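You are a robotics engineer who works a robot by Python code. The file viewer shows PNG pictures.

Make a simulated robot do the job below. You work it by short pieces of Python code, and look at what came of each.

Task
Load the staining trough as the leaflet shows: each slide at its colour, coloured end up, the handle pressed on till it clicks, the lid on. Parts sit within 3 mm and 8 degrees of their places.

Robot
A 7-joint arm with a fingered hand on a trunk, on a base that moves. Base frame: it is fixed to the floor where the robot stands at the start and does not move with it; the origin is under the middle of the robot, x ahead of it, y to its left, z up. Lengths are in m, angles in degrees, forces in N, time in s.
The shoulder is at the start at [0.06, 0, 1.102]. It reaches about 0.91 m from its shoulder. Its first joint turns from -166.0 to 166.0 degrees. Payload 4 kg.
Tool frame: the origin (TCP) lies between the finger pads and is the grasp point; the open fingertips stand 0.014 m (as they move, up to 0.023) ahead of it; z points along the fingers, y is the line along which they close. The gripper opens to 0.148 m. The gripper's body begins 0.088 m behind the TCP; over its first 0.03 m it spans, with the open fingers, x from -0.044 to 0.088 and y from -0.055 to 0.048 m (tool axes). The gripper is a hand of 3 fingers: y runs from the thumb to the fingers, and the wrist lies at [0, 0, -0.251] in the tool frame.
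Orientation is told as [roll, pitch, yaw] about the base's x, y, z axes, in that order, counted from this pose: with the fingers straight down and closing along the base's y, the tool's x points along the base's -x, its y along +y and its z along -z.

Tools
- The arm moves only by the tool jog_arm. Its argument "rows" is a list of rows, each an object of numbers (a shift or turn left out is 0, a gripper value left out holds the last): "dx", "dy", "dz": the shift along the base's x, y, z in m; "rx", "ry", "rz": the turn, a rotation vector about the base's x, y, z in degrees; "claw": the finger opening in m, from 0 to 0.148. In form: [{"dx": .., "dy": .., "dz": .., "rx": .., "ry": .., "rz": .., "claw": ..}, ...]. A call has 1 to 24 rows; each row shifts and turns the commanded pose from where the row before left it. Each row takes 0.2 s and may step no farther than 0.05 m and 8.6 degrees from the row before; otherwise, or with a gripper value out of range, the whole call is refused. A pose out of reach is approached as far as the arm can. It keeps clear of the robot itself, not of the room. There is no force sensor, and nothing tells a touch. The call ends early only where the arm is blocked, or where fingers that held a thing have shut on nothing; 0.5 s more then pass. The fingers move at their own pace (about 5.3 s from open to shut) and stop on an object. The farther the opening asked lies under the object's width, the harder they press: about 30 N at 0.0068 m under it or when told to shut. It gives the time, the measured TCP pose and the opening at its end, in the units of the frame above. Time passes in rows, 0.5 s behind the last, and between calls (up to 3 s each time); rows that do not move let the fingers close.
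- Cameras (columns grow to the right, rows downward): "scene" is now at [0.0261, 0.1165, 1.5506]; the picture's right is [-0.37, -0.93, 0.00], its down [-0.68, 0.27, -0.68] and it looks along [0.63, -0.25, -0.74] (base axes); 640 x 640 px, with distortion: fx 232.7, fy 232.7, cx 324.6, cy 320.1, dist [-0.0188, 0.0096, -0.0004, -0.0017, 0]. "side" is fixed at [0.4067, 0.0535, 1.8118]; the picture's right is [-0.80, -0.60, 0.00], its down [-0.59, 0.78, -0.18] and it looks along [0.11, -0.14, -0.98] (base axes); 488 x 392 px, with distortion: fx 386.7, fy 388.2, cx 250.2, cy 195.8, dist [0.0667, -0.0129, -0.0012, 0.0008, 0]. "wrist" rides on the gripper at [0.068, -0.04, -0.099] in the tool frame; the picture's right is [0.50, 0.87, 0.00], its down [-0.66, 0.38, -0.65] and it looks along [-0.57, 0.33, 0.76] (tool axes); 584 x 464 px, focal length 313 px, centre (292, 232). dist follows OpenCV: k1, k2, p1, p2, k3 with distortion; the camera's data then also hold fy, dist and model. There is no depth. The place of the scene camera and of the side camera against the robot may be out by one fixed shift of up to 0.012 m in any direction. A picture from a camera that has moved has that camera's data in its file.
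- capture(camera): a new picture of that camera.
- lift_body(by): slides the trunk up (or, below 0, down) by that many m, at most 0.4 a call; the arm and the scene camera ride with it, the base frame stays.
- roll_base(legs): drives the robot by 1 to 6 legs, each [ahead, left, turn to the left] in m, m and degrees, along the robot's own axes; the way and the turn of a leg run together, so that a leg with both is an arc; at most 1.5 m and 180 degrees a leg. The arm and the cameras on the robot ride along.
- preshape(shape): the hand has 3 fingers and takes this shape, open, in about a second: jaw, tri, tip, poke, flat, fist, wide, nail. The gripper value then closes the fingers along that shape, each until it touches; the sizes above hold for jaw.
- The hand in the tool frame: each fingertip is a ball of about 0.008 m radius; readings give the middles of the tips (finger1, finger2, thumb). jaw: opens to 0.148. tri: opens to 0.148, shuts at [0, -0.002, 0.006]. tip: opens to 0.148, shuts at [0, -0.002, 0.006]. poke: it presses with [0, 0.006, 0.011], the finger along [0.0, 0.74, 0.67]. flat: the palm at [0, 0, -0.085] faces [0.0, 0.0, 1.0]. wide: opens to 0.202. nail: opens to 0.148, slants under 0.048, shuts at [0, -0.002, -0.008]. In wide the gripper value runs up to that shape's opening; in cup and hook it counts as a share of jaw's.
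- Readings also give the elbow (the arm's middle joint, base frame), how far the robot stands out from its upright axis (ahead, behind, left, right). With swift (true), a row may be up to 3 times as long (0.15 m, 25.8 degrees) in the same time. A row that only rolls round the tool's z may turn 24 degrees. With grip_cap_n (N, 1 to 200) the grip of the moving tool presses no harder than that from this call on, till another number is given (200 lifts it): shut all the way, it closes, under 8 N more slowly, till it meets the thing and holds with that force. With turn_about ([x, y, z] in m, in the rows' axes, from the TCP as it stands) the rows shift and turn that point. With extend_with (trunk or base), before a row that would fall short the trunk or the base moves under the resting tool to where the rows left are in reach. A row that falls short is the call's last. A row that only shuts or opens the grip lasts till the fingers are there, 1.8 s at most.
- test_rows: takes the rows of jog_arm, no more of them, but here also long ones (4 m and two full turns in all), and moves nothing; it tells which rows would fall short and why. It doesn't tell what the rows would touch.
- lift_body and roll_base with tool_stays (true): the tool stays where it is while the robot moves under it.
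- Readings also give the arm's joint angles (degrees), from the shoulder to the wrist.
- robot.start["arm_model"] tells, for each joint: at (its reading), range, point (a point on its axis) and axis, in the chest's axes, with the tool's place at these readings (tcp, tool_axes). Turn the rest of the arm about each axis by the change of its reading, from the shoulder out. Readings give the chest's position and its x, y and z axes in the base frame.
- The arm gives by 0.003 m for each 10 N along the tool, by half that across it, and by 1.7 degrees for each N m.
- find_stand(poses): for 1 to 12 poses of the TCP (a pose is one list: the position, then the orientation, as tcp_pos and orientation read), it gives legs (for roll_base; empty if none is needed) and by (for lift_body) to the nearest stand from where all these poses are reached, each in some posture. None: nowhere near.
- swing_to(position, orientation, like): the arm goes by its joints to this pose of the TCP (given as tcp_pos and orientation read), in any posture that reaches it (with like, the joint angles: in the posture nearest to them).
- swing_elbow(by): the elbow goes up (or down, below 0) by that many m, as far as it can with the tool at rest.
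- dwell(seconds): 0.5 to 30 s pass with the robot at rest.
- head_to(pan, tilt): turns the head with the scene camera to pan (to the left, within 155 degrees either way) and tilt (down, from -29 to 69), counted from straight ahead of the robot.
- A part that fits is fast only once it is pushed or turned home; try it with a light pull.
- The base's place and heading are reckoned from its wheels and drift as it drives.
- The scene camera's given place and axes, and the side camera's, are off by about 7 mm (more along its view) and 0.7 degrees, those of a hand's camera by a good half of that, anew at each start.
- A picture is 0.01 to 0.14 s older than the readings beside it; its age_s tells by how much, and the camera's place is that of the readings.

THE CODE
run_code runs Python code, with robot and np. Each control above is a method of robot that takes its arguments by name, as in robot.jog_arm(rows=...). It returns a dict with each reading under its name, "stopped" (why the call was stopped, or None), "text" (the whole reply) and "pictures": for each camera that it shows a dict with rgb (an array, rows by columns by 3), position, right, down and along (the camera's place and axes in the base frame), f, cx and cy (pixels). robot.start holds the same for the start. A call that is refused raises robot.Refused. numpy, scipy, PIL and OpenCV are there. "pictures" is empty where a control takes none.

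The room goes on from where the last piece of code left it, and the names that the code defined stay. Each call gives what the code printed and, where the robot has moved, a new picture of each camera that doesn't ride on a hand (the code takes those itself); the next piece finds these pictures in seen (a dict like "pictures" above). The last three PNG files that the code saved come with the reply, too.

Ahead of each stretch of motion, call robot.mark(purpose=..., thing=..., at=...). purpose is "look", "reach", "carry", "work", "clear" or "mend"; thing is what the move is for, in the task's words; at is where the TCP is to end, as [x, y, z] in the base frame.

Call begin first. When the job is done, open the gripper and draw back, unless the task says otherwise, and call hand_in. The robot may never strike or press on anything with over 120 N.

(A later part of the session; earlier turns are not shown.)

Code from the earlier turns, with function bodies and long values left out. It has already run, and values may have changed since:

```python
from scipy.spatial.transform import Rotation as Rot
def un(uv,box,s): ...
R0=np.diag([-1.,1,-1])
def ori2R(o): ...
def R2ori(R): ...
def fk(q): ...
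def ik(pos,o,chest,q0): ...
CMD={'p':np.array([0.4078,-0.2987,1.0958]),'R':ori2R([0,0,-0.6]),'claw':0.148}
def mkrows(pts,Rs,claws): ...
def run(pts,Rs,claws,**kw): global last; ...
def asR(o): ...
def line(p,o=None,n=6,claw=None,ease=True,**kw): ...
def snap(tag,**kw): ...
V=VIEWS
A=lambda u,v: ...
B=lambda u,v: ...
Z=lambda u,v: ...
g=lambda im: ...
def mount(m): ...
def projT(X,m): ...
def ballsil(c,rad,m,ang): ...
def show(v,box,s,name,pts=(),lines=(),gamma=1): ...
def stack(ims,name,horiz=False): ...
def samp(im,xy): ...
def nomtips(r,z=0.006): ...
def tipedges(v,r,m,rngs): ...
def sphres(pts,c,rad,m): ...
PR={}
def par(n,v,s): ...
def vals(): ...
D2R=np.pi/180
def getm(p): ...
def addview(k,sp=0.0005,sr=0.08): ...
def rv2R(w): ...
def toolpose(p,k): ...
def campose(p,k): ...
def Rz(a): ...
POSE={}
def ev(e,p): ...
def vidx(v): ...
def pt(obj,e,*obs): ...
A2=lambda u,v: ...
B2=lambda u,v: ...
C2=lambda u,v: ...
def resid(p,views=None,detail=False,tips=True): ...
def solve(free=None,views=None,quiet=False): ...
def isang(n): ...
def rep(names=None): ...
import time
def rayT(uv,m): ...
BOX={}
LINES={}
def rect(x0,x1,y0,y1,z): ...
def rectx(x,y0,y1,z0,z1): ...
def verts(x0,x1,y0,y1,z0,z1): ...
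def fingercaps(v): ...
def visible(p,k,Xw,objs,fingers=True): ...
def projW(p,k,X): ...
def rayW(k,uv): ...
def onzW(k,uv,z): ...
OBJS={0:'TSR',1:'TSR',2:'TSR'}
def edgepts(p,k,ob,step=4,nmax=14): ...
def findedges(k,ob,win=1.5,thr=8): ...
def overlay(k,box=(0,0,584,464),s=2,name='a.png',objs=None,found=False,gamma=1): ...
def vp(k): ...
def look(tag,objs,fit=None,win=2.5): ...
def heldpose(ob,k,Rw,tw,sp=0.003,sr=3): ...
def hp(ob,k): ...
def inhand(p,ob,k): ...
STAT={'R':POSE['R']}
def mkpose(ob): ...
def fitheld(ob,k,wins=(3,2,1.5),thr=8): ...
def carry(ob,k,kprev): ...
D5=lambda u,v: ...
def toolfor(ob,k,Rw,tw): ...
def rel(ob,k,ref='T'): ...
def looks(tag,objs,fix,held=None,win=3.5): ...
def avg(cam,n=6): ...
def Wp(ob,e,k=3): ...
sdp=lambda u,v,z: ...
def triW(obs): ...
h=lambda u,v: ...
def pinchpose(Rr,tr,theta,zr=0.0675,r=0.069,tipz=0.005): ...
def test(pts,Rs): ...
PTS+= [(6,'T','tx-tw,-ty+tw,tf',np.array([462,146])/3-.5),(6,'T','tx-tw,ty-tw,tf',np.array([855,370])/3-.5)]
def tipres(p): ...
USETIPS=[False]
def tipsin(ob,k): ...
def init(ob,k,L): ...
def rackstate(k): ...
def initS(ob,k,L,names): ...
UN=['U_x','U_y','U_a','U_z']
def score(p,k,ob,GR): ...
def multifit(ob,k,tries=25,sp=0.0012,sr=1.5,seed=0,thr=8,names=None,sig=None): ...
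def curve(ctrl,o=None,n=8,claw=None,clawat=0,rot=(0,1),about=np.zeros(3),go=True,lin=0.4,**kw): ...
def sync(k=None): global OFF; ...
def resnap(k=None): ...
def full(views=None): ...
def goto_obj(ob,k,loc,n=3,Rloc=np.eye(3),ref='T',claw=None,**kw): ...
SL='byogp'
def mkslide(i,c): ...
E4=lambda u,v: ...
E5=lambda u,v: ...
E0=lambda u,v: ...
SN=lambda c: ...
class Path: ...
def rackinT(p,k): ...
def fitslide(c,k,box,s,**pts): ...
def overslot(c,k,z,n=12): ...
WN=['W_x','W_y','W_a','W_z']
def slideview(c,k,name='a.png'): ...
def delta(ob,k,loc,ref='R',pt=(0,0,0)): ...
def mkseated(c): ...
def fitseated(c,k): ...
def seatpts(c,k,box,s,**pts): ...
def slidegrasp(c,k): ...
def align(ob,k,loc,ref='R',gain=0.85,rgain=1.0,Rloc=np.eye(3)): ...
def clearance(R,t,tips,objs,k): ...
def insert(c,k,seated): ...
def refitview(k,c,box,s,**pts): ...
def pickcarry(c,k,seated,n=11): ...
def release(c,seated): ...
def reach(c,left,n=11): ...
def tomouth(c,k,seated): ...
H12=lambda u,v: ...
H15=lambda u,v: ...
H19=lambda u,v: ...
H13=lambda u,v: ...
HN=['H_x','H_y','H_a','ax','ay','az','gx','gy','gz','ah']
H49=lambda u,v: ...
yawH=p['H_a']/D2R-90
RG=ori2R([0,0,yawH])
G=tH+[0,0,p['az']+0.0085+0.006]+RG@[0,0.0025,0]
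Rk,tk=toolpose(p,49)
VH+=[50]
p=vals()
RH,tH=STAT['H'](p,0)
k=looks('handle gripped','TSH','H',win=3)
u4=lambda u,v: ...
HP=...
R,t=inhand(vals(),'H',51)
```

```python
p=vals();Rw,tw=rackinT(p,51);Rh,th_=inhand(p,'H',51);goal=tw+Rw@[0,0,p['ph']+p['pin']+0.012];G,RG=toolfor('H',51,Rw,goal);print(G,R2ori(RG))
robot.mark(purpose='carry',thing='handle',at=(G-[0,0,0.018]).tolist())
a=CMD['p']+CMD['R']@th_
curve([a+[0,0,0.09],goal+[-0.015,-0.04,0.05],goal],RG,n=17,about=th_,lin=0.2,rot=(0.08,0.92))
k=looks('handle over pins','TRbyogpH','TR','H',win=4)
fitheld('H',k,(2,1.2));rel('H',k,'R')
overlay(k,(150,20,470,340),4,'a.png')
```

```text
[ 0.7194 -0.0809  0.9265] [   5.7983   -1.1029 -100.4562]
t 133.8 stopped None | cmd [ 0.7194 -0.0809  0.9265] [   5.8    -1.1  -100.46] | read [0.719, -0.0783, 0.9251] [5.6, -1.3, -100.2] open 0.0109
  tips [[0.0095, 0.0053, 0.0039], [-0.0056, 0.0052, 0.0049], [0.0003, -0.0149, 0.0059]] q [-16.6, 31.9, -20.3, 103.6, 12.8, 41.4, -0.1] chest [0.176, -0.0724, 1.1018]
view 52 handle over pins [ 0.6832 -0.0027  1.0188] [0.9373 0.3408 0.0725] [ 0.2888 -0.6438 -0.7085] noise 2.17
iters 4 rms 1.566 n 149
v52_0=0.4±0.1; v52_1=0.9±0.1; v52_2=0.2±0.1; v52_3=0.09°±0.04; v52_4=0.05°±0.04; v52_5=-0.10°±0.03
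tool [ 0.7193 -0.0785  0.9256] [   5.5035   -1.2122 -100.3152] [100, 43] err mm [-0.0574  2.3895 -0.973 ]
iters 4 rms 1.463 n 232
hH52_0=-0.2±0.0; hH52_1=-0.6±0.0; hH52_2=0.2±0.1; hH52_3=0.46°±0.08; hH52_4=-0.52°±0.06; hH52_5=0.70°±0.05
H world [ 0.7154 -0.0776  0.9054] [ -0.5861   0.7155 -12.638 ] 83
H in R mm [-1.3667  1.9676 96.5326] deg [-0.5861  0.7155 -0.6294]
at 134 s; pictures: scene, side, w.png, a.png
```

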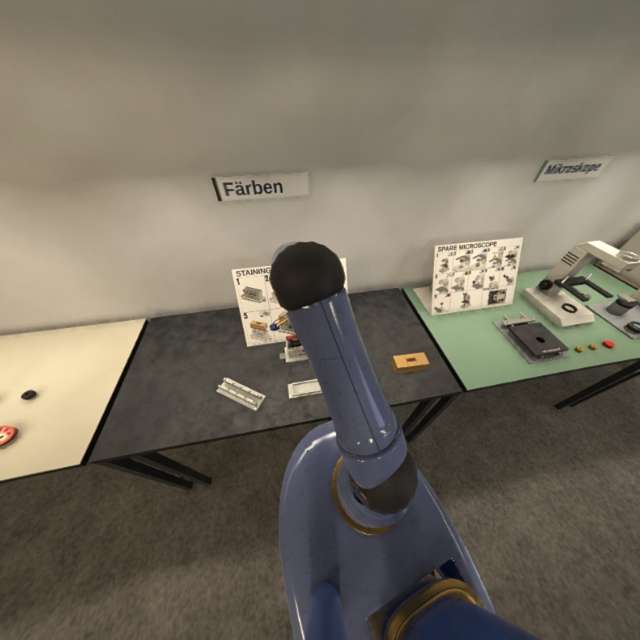

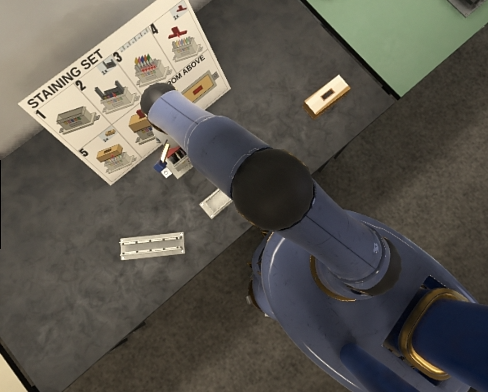

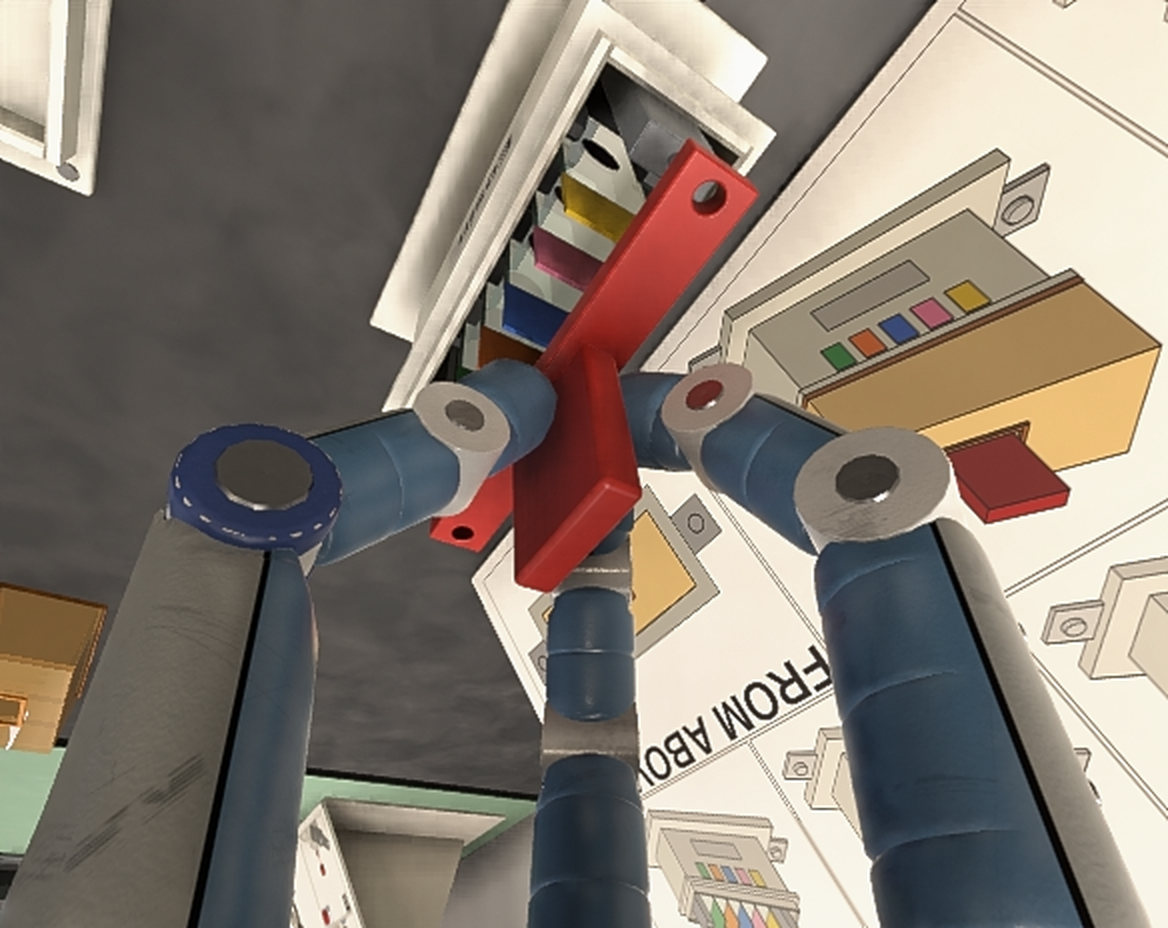

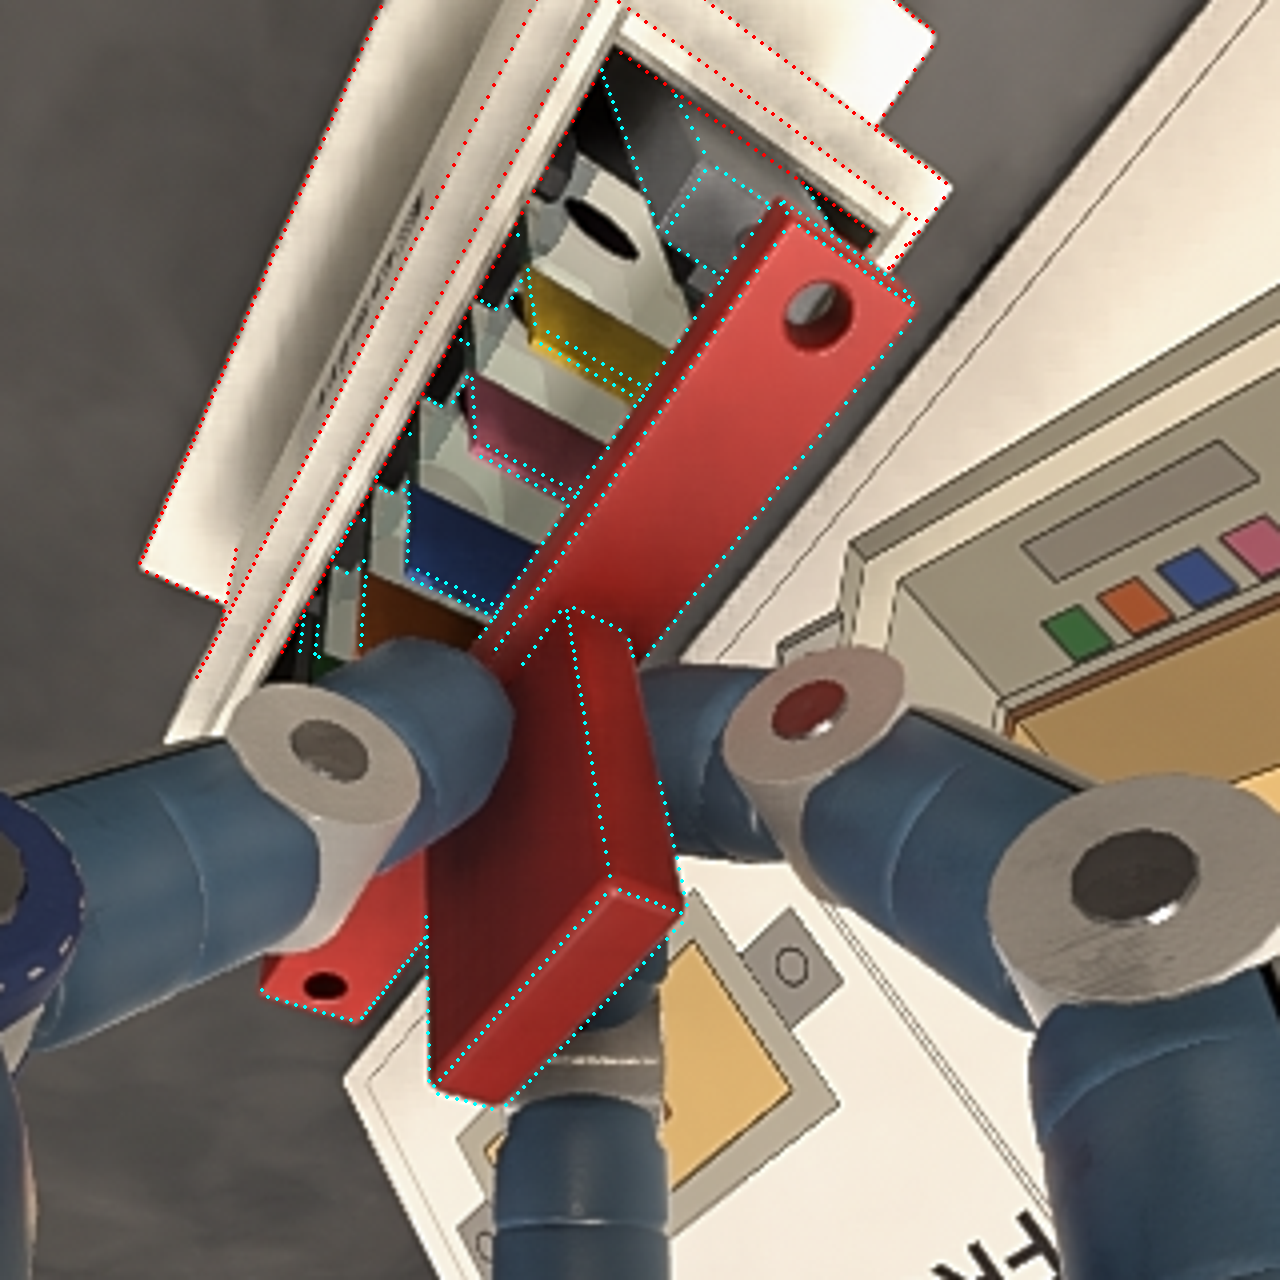

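```python
par('ch',0.0015,0.0015);par('cw',0.0012,0.001)
LINES['T']=rect('-bx','bx','-by','by','bz')+rect('-tx','tx','-ty','ty','th-ch')+rect('-tx+tw','tx-tw','-ty+tw','ty-tw','th')+rect('-tx-lw','tx+lw','-ty-lw','ty+lw','lz')+rect('-tabx','tabx','-taby','taby','tabz')+verts('-tx','tx','-ty','ty','bz','lz')+rect('-tx','tx','-ty','ty','lz')+[('tx-tw,-ty+tw,tf','tx-tw,ty-tw,tf')]
for j in range(-2,3): LINES['T']+=rectx('-tx-.0003',f'{j}*pitch-pw',f'{j}*pitch+pw','pz0','pz1')
BOX['T']=['-bx,bx,-by,by,0,bz','-tx,-tx+tw,-ty,ty,0,th-ch','tx-tw,tx,-ty,ty,0,th-ch','-tx,tx,-ty,-ty+tw,0,th-ch','-tx,tx,ty-tw,ty,0,th-ch','-tx+cw,-tx+tw,-ty+cw,ty-cw,0,th','tx-tw,tx-cw,-ty+cw,ty-cw,0,th','-tx+cw,tx-cw,-ty+cw,-ty+tw,0,th','-tx+cw,tx-cw,ty-tw,ty-cw,0,th']+BOX['T'][5:]
PTS[:]=[q for q in PTS if not(q[1]=='T' and q[2].endswith(',th') and 'tw' not in q[2])]
PR['ch'][0]=0.001;PR['th'][0]+=0.0004
u52=lambda u,v:un((u,v),(150,20),4)
PTS+=[(52,'H','0,ah,az',u52(818,317)),(52,'H','0,-ah,az',u52(326,986))]
VS=[1,2,3,6,8,9,14,16,19,24,27,29,32,38,43,48,49,50,52]
GN=['m0','m1','m2','m3','m4','m5','tiprad','tipz','rv0','rv1','rv2','rv3','zt','T_x','T_y','T_a','bx','by','bz','tx','ty','th','tw','lw','lz','ch','pitch','pw','pz0','pz1','tabx','taby','tabz','tf','S_x','S_y','S_a','sx','sy','sz','R_x','R_y','R_a','R_z','px','py0','py1','ph','wx0','wx1','wy','wh','pin','rz0','rz1','rpw','kx0','kx1','kw','kh','fh','fy','L_x','L_y','L_a']+UN+WN+HN+['K_x','K_y']
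free=GN+sum([vp(k) for k in VS],[])+hp('R',16)+hp('R',19)+hp('H',52)+sum([[c+s for s in('L_a','DX','DY','DZ')] for c in SL],[])
for k_ in VS:
    for i in range(6): PR[f'v{k_}_{i}'][2]=0.0007 if i<3 else 0.12*D2R
t0=time.time()
for w in (1.8,1.2):
    for k_ in VS:
        for o in OBJS[k_]:
            if o in 'TSR' and k_ not in (49,50): findedges(k_,o,w)
    USETIPS[0]=True;solve(free,VS);USETIPS[0]=False;print(time.time()-t0)
rep(GN);rep(vp(52)+vp(19));rel('H',52,'R')
```

```text
iters 6 rms 0.995 n 7135
22.901478052139282
iters 5 rms 0.859 n 6906
41.17176151275635
m0=0.9±0.2; m1=0.4±0.1; m2=6.0±0.3; m3=-0.35°±0.03; m4=-0.17°±0.03; m5=0.48°±0.05; tiprad=8.6±0.2; tipz=5.9±0.4; rv0=82.2±0.3; rv1=63.7±0.3; rv2=36.1±0.3; rv3=22.8±0.3; zt=799.4±0.3; T_x=716.5±0.2; T_y=-80.6±0.2; T_a=-12.28°±0.06; bx=35.1±0.0; by=70.1±0.1; bz=7.4±0.1; tx=21.2±0.0; ty=56.3±0.1; th=68.7±0.1; tw=3.2±0.0; lw=4.0±0.0; lz=62.1±0.1; ch=-1.3±0.1; pitch=15.0±0.0; pw=5.1±0.0; pz0=39.8±0.1; pz1=54.3±0.1; tabx=11.6±0.0; taby=91.8±0.1; tabz=2.3±0.1; tf=7.5±0.2; S_x=570.0±0.2; S_y=-48.4±0.2; S_a=-12.41°±0.07; sx=26.4±0.0; sy=70.2±0.1; sz=2.7±0.1; R_x=569.5±0.2; R_y=-48.8±0.2; R_a=-12.33°±0.06; R_z=4.6±0.1; px=8.8±0.0; py0=44.1±0.1; py1=51.8±0.1; ph=80.2±0.1; wx0=14.7±0.0; wx1=16.9±0.0; wy=39.1±0.0; wh=41.6±0.1; pin=6.3±0.2; rz0=25.0±0.1; rz1=39.5±0.1; rpw=5.2±0.0; kx0=9.6±0.0; kx1=13.8±0.0; kw=4.6±0.0; kh=41.6±0.1; fh=1.7±0.1; fy=52.1±0.1; L_x=530.7±0.2; L_y=-216.0±0.3; L_a=-0.00°±0.06; U_x=530.5±0.2; U_y=-217.5±0.2; U_a=82.97°±0.06; U_z=0.7±0.2; W_x=-0.6±0.0; W_y=0.5±0.0; W_a=0.20°±0.02; W_z=9.0±0.1; H_x=655.5±0.3; H_y=-398.1±0.4; H_a=-62.00°±0.10; ax=6.8±0.0; ay=53.3±0.1; az=5.9±0.1; gx=3.6±0.0; gy=14.6±0.0; gz=43.8±0.2; ah=48.5±0.1; K_x=638.7±0.9; K_y=171.5±1.1
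v52_0=0.5±0.2; v52_1=0.6±0.2; v52_2=0.3±0.2; v52_3=0.02°±0.05; v52_4=-0.07°±0.05; v52_5=-0.01°±0.04; v19_0=1.1±0.3; v19_1=0.1±0.2; v19_2=0.3±0.2; v19_3=0.62°±0.05; v19_4=-0.15°±0.05; v19_5=-0.08°±0.04
H in R mm [-0.8958  1.8141 96.5605] deg [-0.64    0.5553 -0.6284]
at 134 s; pictures: none, as the robot has not moved
```

```python
PR['ah'][1]=(PR['py0'][0]+PR['py1'][0])/2;PR['ah'][2]=0.00003
BOX['T'][1:5]=['-tx,-tx+.001,-ty,ty,0,th-ch','tx-.001,tx,-ty,ty,0,th-ch','-tx,tx,-ty,-ty+.001,0,th-ch','-tx,tx,ty-.001,ty,0,th-ch']
solve(HN+vp(49)+vp(50)+hp('H',52),[49,50,52]);findedges(52,'H',1.2);solve(HN+vp(49)+vp(50)+hp('H',52),[49,50,52]);rep(HN);rel('H',52,'R')
def holes(k):
    p=vals();Rr,tr=POSE['R'](p,k)
    for s in('','-'): print('hole',s or '+',(Rr.T@(Wp('H',f'0,{s}ah,0',k)-Wp('R',f'0,{s}(py0+py1)/2,ph',k))*1000).round(2),end='  ')
    print()
holes(52)
G,RG=align('H',52,[0,0,PR['ph'][0]+PR['pin'][0]+0.002],gain=0.7);print(G-CMD['p'])
line(G,RG,n=3)
def hlook(tag,win=2.5):
    k=looks(tag,'TRbyogpH','TR','H',win=win);fitheld('H',k,(2,1.2));rel('H',k,'R');holes(k)
    overlay(k,(170,20,430,320),4.5,'w.png');return k
k=hlook('handle at pins')
```

```text
iters 3 rms 0.926 n 484
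iters 4 rms 0.934 n 488
H_x=655.5±0.5; H_y=-398.7±0.5; H_a=-62.07°±0.09; ax=6.7±0.0; ay=52.8±0.1; az=6.2±0.1; gx=3.6±0.0; gy=14.4±0.0; gz=43.9±0.2; ah=48.0±0.0
H in R mm [-1.1949  2.3864 97.0365] deg [-0.8002  0.2559 -0.6959]
hole + [-0.62  2.38 16.14]  hole - [-1.77  2.39 17.48]  
[ 0.0003 -0.002  -0.0085]
t 134.8 stopped None | cmd [ 0.7197 -0.0829  0.918 ] [  6.09  -0.31 -99.77] | read [0.7198, -0.0826, 0.9173] [6.1, -0.4, -99.8] open 0.0101
  tips [[0.0095, 0.0053, 0.0039], [-0.0043, 0.005, 0.006], [0.0003, -0.0149, 0.0059]] q [-15.0, 32.4, -19.2, 104.4, 14.0, 39.3, -2.1] chest [0.1759, -0.0726, 1.1018]
view 53 handle at pins [ 0.683  -0.0059  1.0112] [0.9333 0.3479 0.0893] [ 0.304  -0.6324 -0.7125] noise 3.17
iters 4 rms 1.345 n 173
v53_0=0.2±0.1; v53_1=0.7±0.0; v53_2=0.2±0.1; v53_3=0.09°±0.03; v53_4=-0.22°±0.04; v53_5=0.03°±0.03
tool [ 0.7203 -0.0817  0.9176] [  6.3342  -0.2918 -99.7408] [117, 50] err mm [ 0.6121  1.2296 -0.414 ]
iters 4 rms 1.297 n 264
hH53_0=0.3±0.0; hH53_1=0.1±0.0; hH53_2=0.3±0.1; hH53_3=0.62°±0.08; hH53_4=-0.35°±0.05; hH53_5=-1.24°±0.06
H world [ 0.7164 -0.08    0.8971] [ -0.3115   0.2084 -11.0951] 91
H in R mm [ 0.4294  0.1099 88.7331] deg [-0.3115  0.2084  0.9847]
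hole + [-0.4   0.1   8.24]  hole - [1.26 0.11 8.76]
at 135 s; pictures: scene, side, w.png
```

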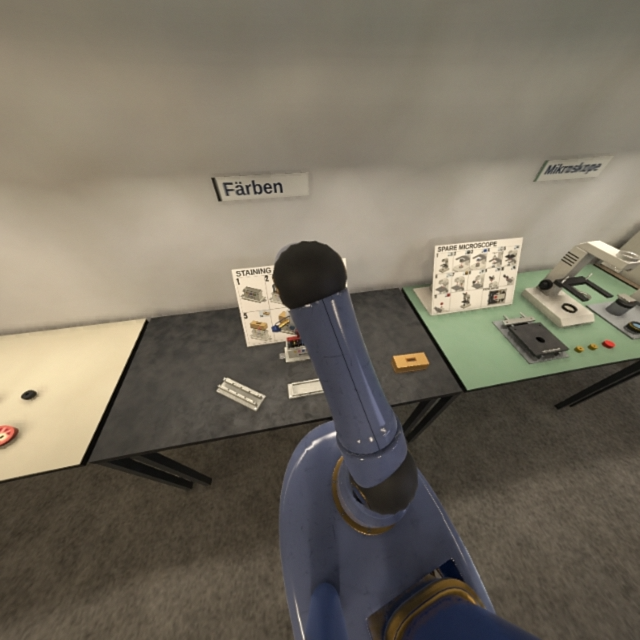

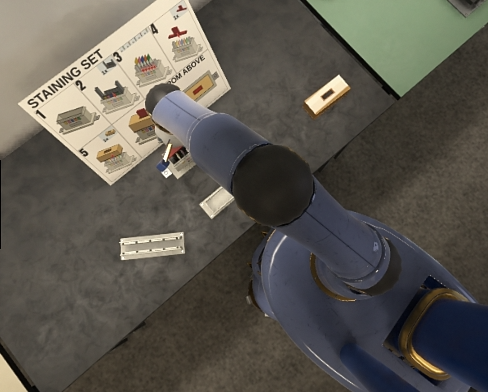

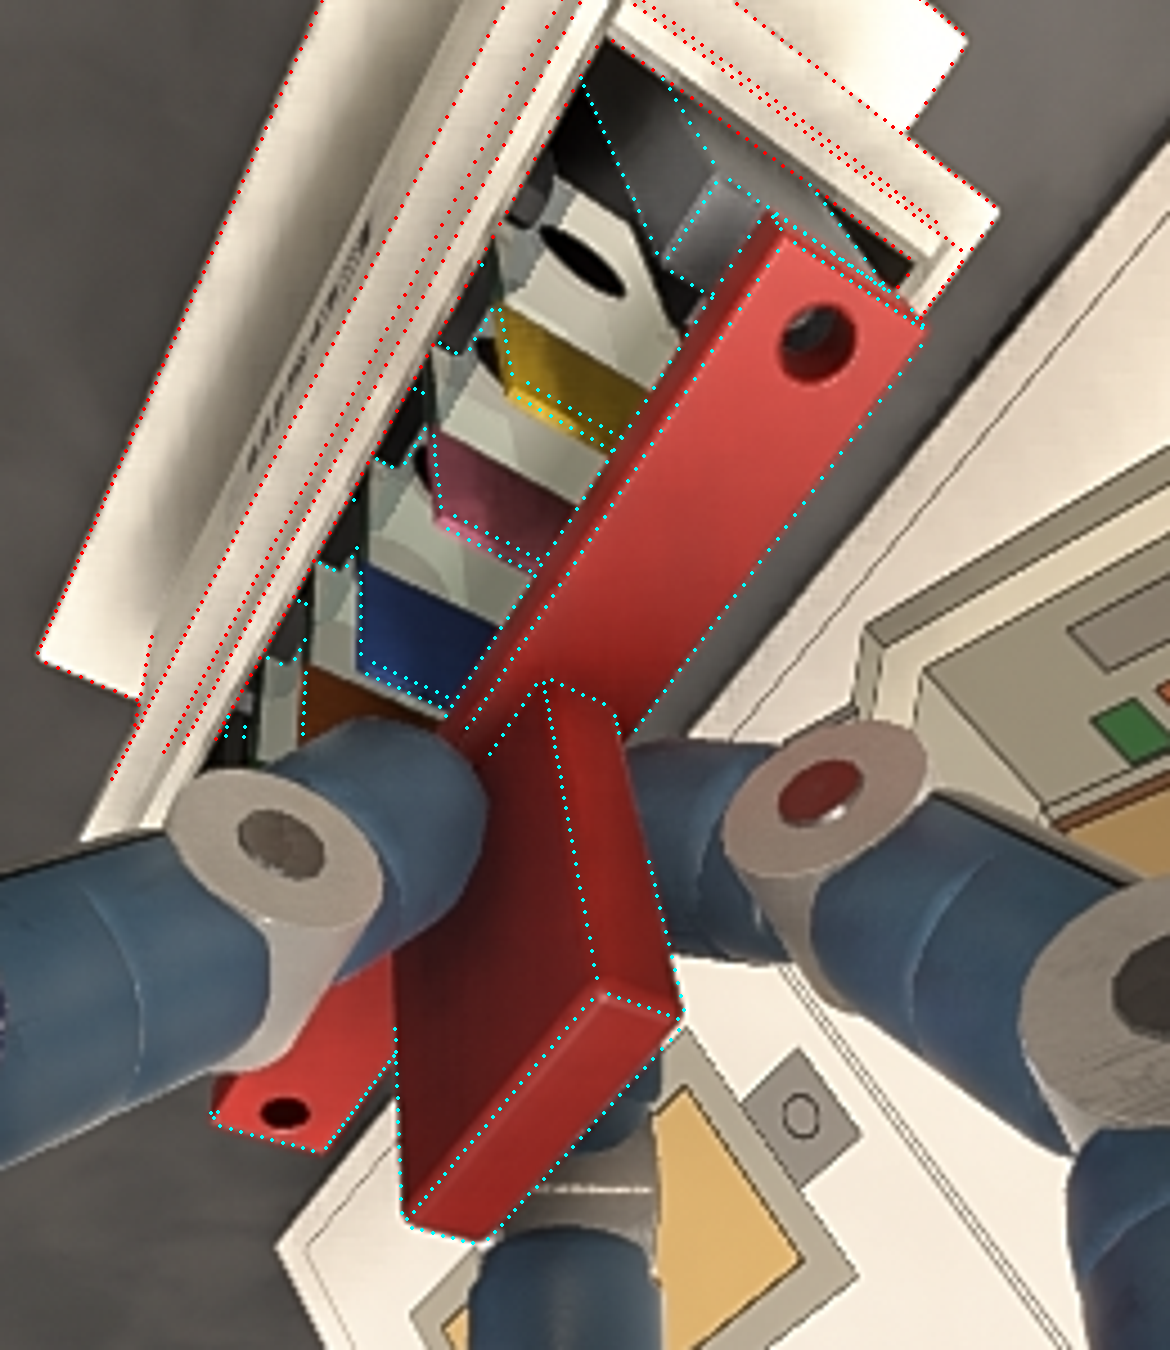

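```python
import inspect
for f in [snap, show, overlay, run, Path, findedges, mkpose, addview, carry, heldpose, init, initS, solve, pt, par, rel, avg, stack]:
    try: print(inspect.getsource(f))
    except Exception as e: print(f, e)
k=hlook('h_again')
```

```text
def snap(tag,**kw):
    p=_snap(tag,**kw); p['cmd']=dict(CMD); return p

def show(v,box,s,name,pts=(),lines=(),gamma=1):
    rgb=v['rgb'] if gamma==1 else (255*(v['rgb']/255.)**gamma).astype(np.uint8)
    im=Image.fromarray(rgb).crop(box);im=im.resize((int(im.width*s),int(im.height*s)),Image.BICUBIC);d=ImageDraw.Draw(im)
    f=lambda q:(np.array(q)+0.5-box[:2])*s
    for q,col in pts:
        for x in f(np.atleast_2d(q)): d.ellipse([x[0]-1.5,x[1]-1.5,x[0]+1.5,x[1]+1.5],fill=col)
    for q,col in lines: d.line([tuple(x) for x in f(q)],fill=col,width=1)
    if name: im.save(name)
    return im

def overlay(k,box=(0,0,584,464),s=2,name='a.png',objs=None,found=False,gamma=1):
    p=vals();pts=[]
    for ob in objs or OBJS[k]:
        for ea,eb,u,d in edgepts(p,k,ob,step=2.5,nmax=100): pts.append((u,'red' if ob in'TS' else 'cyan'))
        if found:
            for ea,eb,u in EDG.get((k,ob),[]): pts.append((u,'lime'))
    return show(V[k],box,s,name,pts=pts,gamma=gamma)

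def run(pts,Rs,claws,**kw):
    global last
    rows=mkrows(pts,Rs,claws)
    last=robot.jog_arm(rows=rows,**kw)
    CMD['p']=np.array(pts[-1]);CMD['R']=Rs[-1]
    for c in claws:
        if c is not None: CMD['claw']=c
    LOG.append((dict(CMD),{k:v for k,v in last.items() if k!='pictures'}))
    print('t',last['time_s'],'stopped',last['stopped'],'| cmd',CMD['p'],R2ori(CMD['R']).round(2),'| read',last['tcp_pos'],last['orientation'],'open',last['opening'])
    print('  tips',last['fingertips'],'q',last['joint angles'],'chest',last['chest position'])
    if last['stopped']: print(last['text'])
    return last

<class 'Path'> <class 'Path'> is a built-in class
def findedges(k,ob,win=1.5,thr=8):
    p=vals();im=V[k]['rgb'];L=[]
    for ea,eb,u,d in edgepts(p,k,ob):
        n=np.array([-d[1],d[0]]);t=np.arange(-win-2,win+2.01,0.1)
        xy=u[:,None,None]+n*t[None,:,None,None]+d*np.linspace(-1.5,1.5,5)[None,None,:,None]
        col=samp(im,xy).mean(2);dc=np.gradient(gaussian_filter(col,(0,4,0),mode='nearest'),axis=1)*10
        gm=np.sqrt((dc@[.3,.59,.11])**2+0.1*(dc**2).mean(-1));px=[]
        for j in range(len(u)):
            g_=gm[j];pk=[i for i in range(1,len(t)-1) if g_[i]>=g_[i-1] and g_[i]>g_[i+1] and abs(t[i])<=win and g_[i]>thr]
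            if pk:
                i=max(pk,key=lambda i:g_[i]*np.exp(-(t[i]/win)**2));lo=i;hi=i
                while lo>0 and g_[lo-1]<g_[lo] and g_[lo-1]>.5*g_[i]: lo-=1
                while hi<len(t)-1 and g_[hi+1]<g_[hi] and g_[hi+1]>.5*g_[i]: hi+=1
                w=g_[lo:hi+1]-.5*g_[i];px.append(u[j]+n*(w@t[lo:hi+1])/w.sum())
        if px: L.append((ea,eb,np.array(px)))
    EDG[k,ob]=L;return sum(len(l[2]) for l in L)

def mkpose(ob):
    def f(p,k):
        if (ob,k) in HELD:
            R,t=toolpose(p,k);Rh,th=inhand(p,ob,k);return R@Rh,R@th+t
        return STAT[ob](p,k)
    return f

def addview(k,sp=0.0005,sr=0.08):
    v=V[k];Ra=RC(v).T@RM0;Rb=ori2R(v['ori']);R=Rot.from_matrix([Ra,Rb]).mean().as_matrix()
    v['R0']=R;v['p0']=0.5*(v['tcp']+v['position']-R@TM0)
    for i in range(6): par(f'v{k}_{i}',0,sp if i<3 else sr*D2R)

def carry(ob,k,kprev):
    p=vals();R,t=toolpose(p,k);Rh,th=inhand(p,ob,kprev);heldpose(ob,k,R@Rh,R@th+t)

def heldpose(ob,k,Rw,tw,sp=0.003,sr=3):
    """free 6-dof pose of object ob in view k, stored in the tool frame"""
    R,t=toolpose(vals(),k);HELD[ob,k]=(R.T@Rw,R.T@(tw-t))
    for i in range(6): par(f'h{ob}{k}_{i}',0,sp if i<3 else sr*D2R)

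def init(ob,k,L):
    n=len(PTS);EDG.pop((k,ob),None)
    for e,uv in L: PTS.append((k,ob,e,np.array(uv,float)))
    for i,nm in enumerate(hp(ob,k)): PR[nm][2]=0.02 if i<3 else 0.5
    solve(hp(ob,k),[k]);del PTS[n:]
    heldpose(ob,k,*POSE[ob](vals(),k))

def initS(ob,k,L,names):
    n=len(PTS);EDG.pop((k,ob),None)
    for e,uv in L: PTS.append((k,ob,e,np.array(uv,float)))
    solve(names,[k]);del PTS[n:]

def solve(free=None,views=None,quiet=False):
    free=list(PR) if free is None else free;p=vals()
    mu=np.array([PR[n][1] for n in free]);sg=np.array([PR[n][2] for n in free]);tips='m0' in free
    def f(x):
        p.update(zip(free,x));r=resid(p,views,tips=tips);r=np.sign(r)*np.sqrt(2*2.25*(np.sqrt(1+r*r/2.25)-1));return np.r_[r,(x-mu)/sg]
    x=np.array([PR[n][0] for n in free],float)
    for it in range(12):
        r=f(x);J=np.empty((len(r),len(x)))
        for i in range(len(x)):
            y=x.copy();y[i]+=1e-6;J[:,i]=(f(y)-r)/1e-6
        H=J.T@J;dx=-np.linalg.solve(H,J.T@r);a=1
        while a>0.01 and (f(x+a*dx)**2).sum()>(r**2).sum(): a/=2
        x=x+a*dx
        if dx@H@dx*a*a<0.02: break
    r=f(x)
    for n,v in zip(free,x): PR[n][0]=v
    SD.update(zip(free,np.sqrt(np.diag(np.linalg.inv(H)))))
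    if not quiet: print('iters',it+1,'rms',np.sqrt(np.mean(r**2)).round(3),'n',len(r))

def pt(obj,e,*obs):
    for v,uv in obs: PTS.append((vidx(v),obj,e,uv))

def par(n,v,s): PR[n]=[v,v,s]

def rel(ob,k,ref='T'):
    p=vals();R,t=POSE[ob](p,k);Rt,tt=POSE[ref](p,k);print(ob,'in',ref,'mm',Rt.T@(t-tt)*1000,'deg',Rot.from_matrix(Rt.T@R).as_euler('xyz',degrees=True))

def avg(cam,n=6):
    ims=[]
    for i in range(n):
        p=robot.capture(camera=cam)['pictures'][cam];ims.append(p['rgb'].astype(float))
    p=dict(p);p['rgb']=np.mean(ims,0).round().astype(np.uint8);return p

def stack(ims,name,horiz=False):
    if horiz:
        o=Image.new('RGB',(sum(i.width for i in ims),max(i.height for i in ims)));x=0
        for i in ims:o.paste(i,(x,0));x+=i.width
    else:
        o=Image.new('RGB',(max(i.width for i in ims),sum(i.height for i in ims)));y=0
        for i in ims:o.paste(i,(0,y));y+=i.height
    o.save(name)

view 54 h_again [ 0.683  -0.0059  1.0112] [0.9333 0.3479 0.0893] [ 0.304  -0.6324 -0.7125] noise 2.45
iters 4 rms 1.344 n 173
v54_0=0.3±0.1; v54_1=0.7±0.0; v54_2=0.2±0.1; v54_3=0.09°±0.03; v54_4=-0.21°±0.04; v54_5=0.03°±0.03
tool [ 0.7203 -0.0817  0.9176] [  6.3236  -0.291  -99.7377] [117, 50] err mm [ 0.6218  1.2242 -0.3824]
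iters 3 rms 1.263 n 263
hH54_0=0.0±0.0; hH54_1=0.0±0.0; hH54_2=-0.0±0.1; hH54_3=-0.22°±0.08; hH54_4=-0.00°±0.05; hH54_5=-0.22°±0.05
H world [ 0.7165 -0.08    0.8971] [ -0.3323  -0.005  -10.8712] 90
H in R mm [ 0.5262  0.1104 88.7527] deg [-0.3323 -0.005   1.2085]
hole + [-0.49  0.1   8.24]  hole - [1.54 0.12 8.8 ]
at 135 s; pictures: w.png
```

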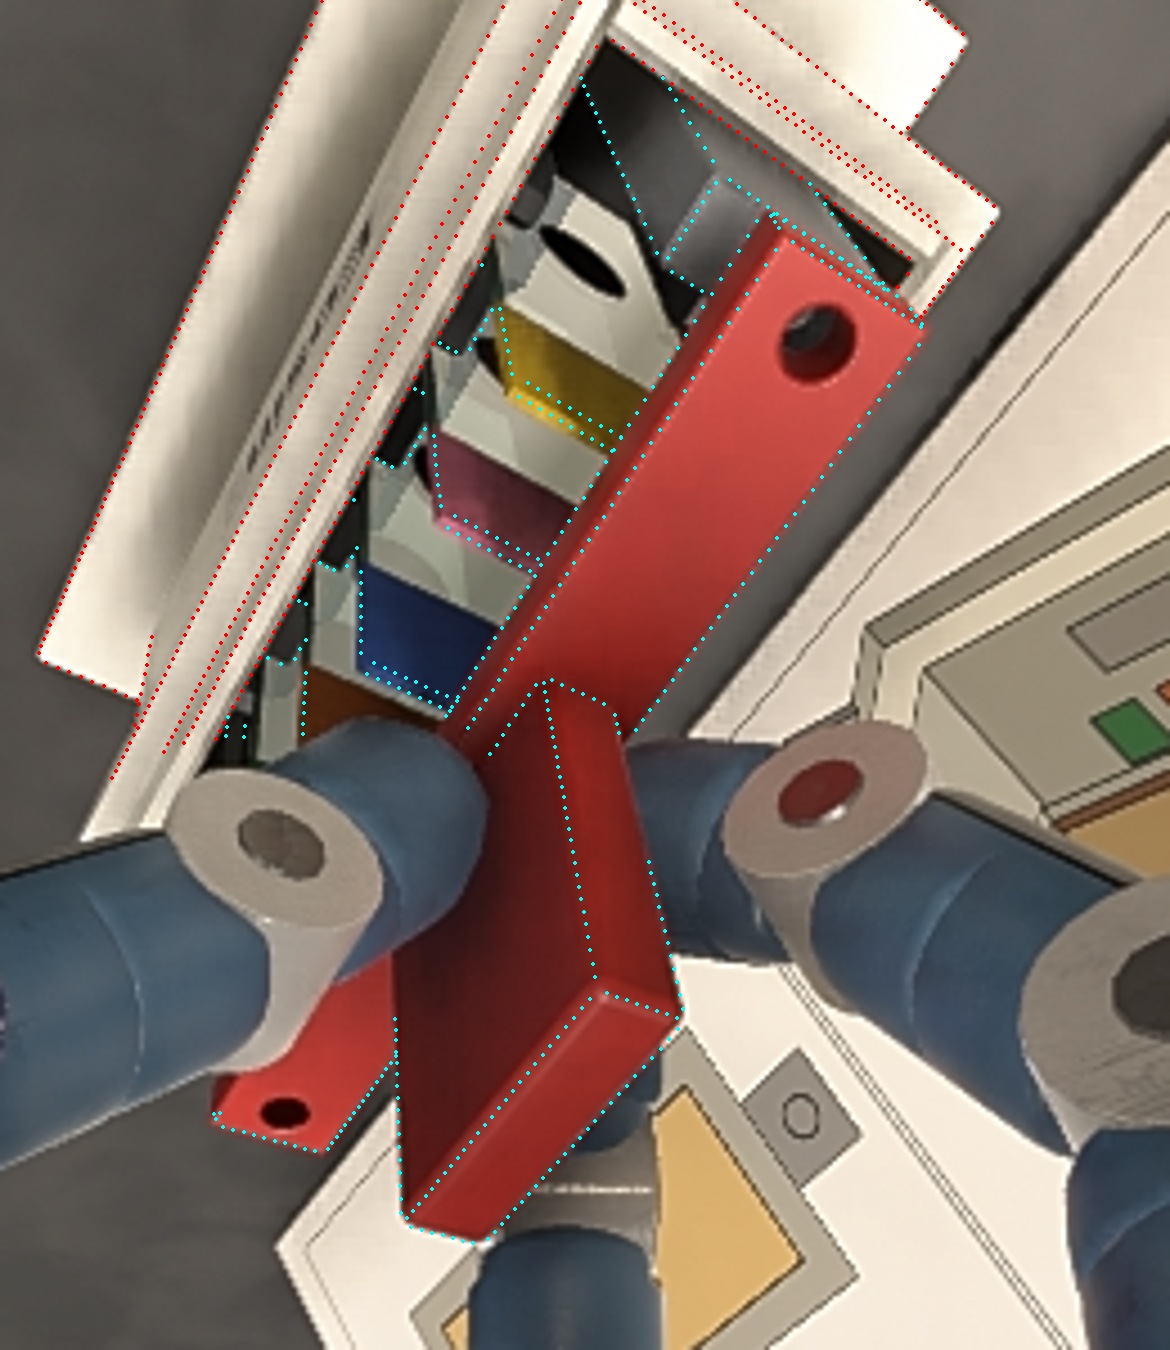

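```python
G,RG=align('H',54,[0,0,0.0860],gain=0.7,rgain=0.9)
print(G,R2ori(RG),(G-CMD['p'])*1000)
robot.mark(purpose='carry',thing='handle',at=[float(x) for x in G-np.array([0,0,0.005])])
p0=CMD['p'].copy()
pts=[np.r_[G[:2],p0[2]-0.0006],np.r_[G[:2],p0[2]-0.0013],np.r_[G[:2],p0[2]-0.002],G]
run(pts,[RG]*4,[None]*4)
k=hlook('h_enter')
```

```text
[ 0.7193 -0.0831  0.9153] [   6.0879   -0.0146 -100.8533] [-0.4298 -0.1761 -2.7581]
t 135.8 stopped None | cmd [ 0.7193 -0.0831  0.9153] [   6.09   -0.01 -100.85] | read [0.7187, -0.0829, 0.9147] [6.1, -0.1, -100.8] open 0.0101
  tips [[0.0095, 0.0053, 0.0039], [-0.0043, 0.005, 0.006], [0.0003, -0.0149, 0.0059]] q [-14.8, 32.4, -19.1, 104.9, 14.5, 38.9, -1.7] chest [0.1761, -0.0724, 1.1018]
view 55 h_enter [ 0.6823 -0.0066  1.009 ] [0.9392 0.3308 0.0914] [ 0.2926 -0.6326 -0.7172] noise 2.18
iters 3 rms 1.448 n 137
v55_0=-0.1±0.1; v55_1=-0.4±0.0; v55_2=-0.2±0.1; v55_3=0.45°±0.04; v55_4=-0.14°±0.04; v55_5=0.13°±0.03
tool [ 0.7184 -0.0833  0.9146] [   6.1453    0.4032 -100.6409] [98, 33] err mm [-0.8714 -0.2253 -0.6759]
iters 3 rms 1.249 n 226
hH55_0=0.0±0.0; hH55_1=-0.0±0.0; hH55_2=0.0±0.1; hH55_3=0.12°±0.08; hH55_4=-0.02°±0.05; hH55_5=-0.06°±0.05
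H world [ 0.7145 -0.0813  0.894 ] [  0.3332   0.304  -11.7141] 89
H in R mm [-1.1542 -1.5812 85.7244] deg [0.3332 0.304  0.3656]
hole + [-1.46 -1.58  5.77]  hole - [-0.85 -1.58  5.21]
at 136 s; pictures: scene, side, w.png
```

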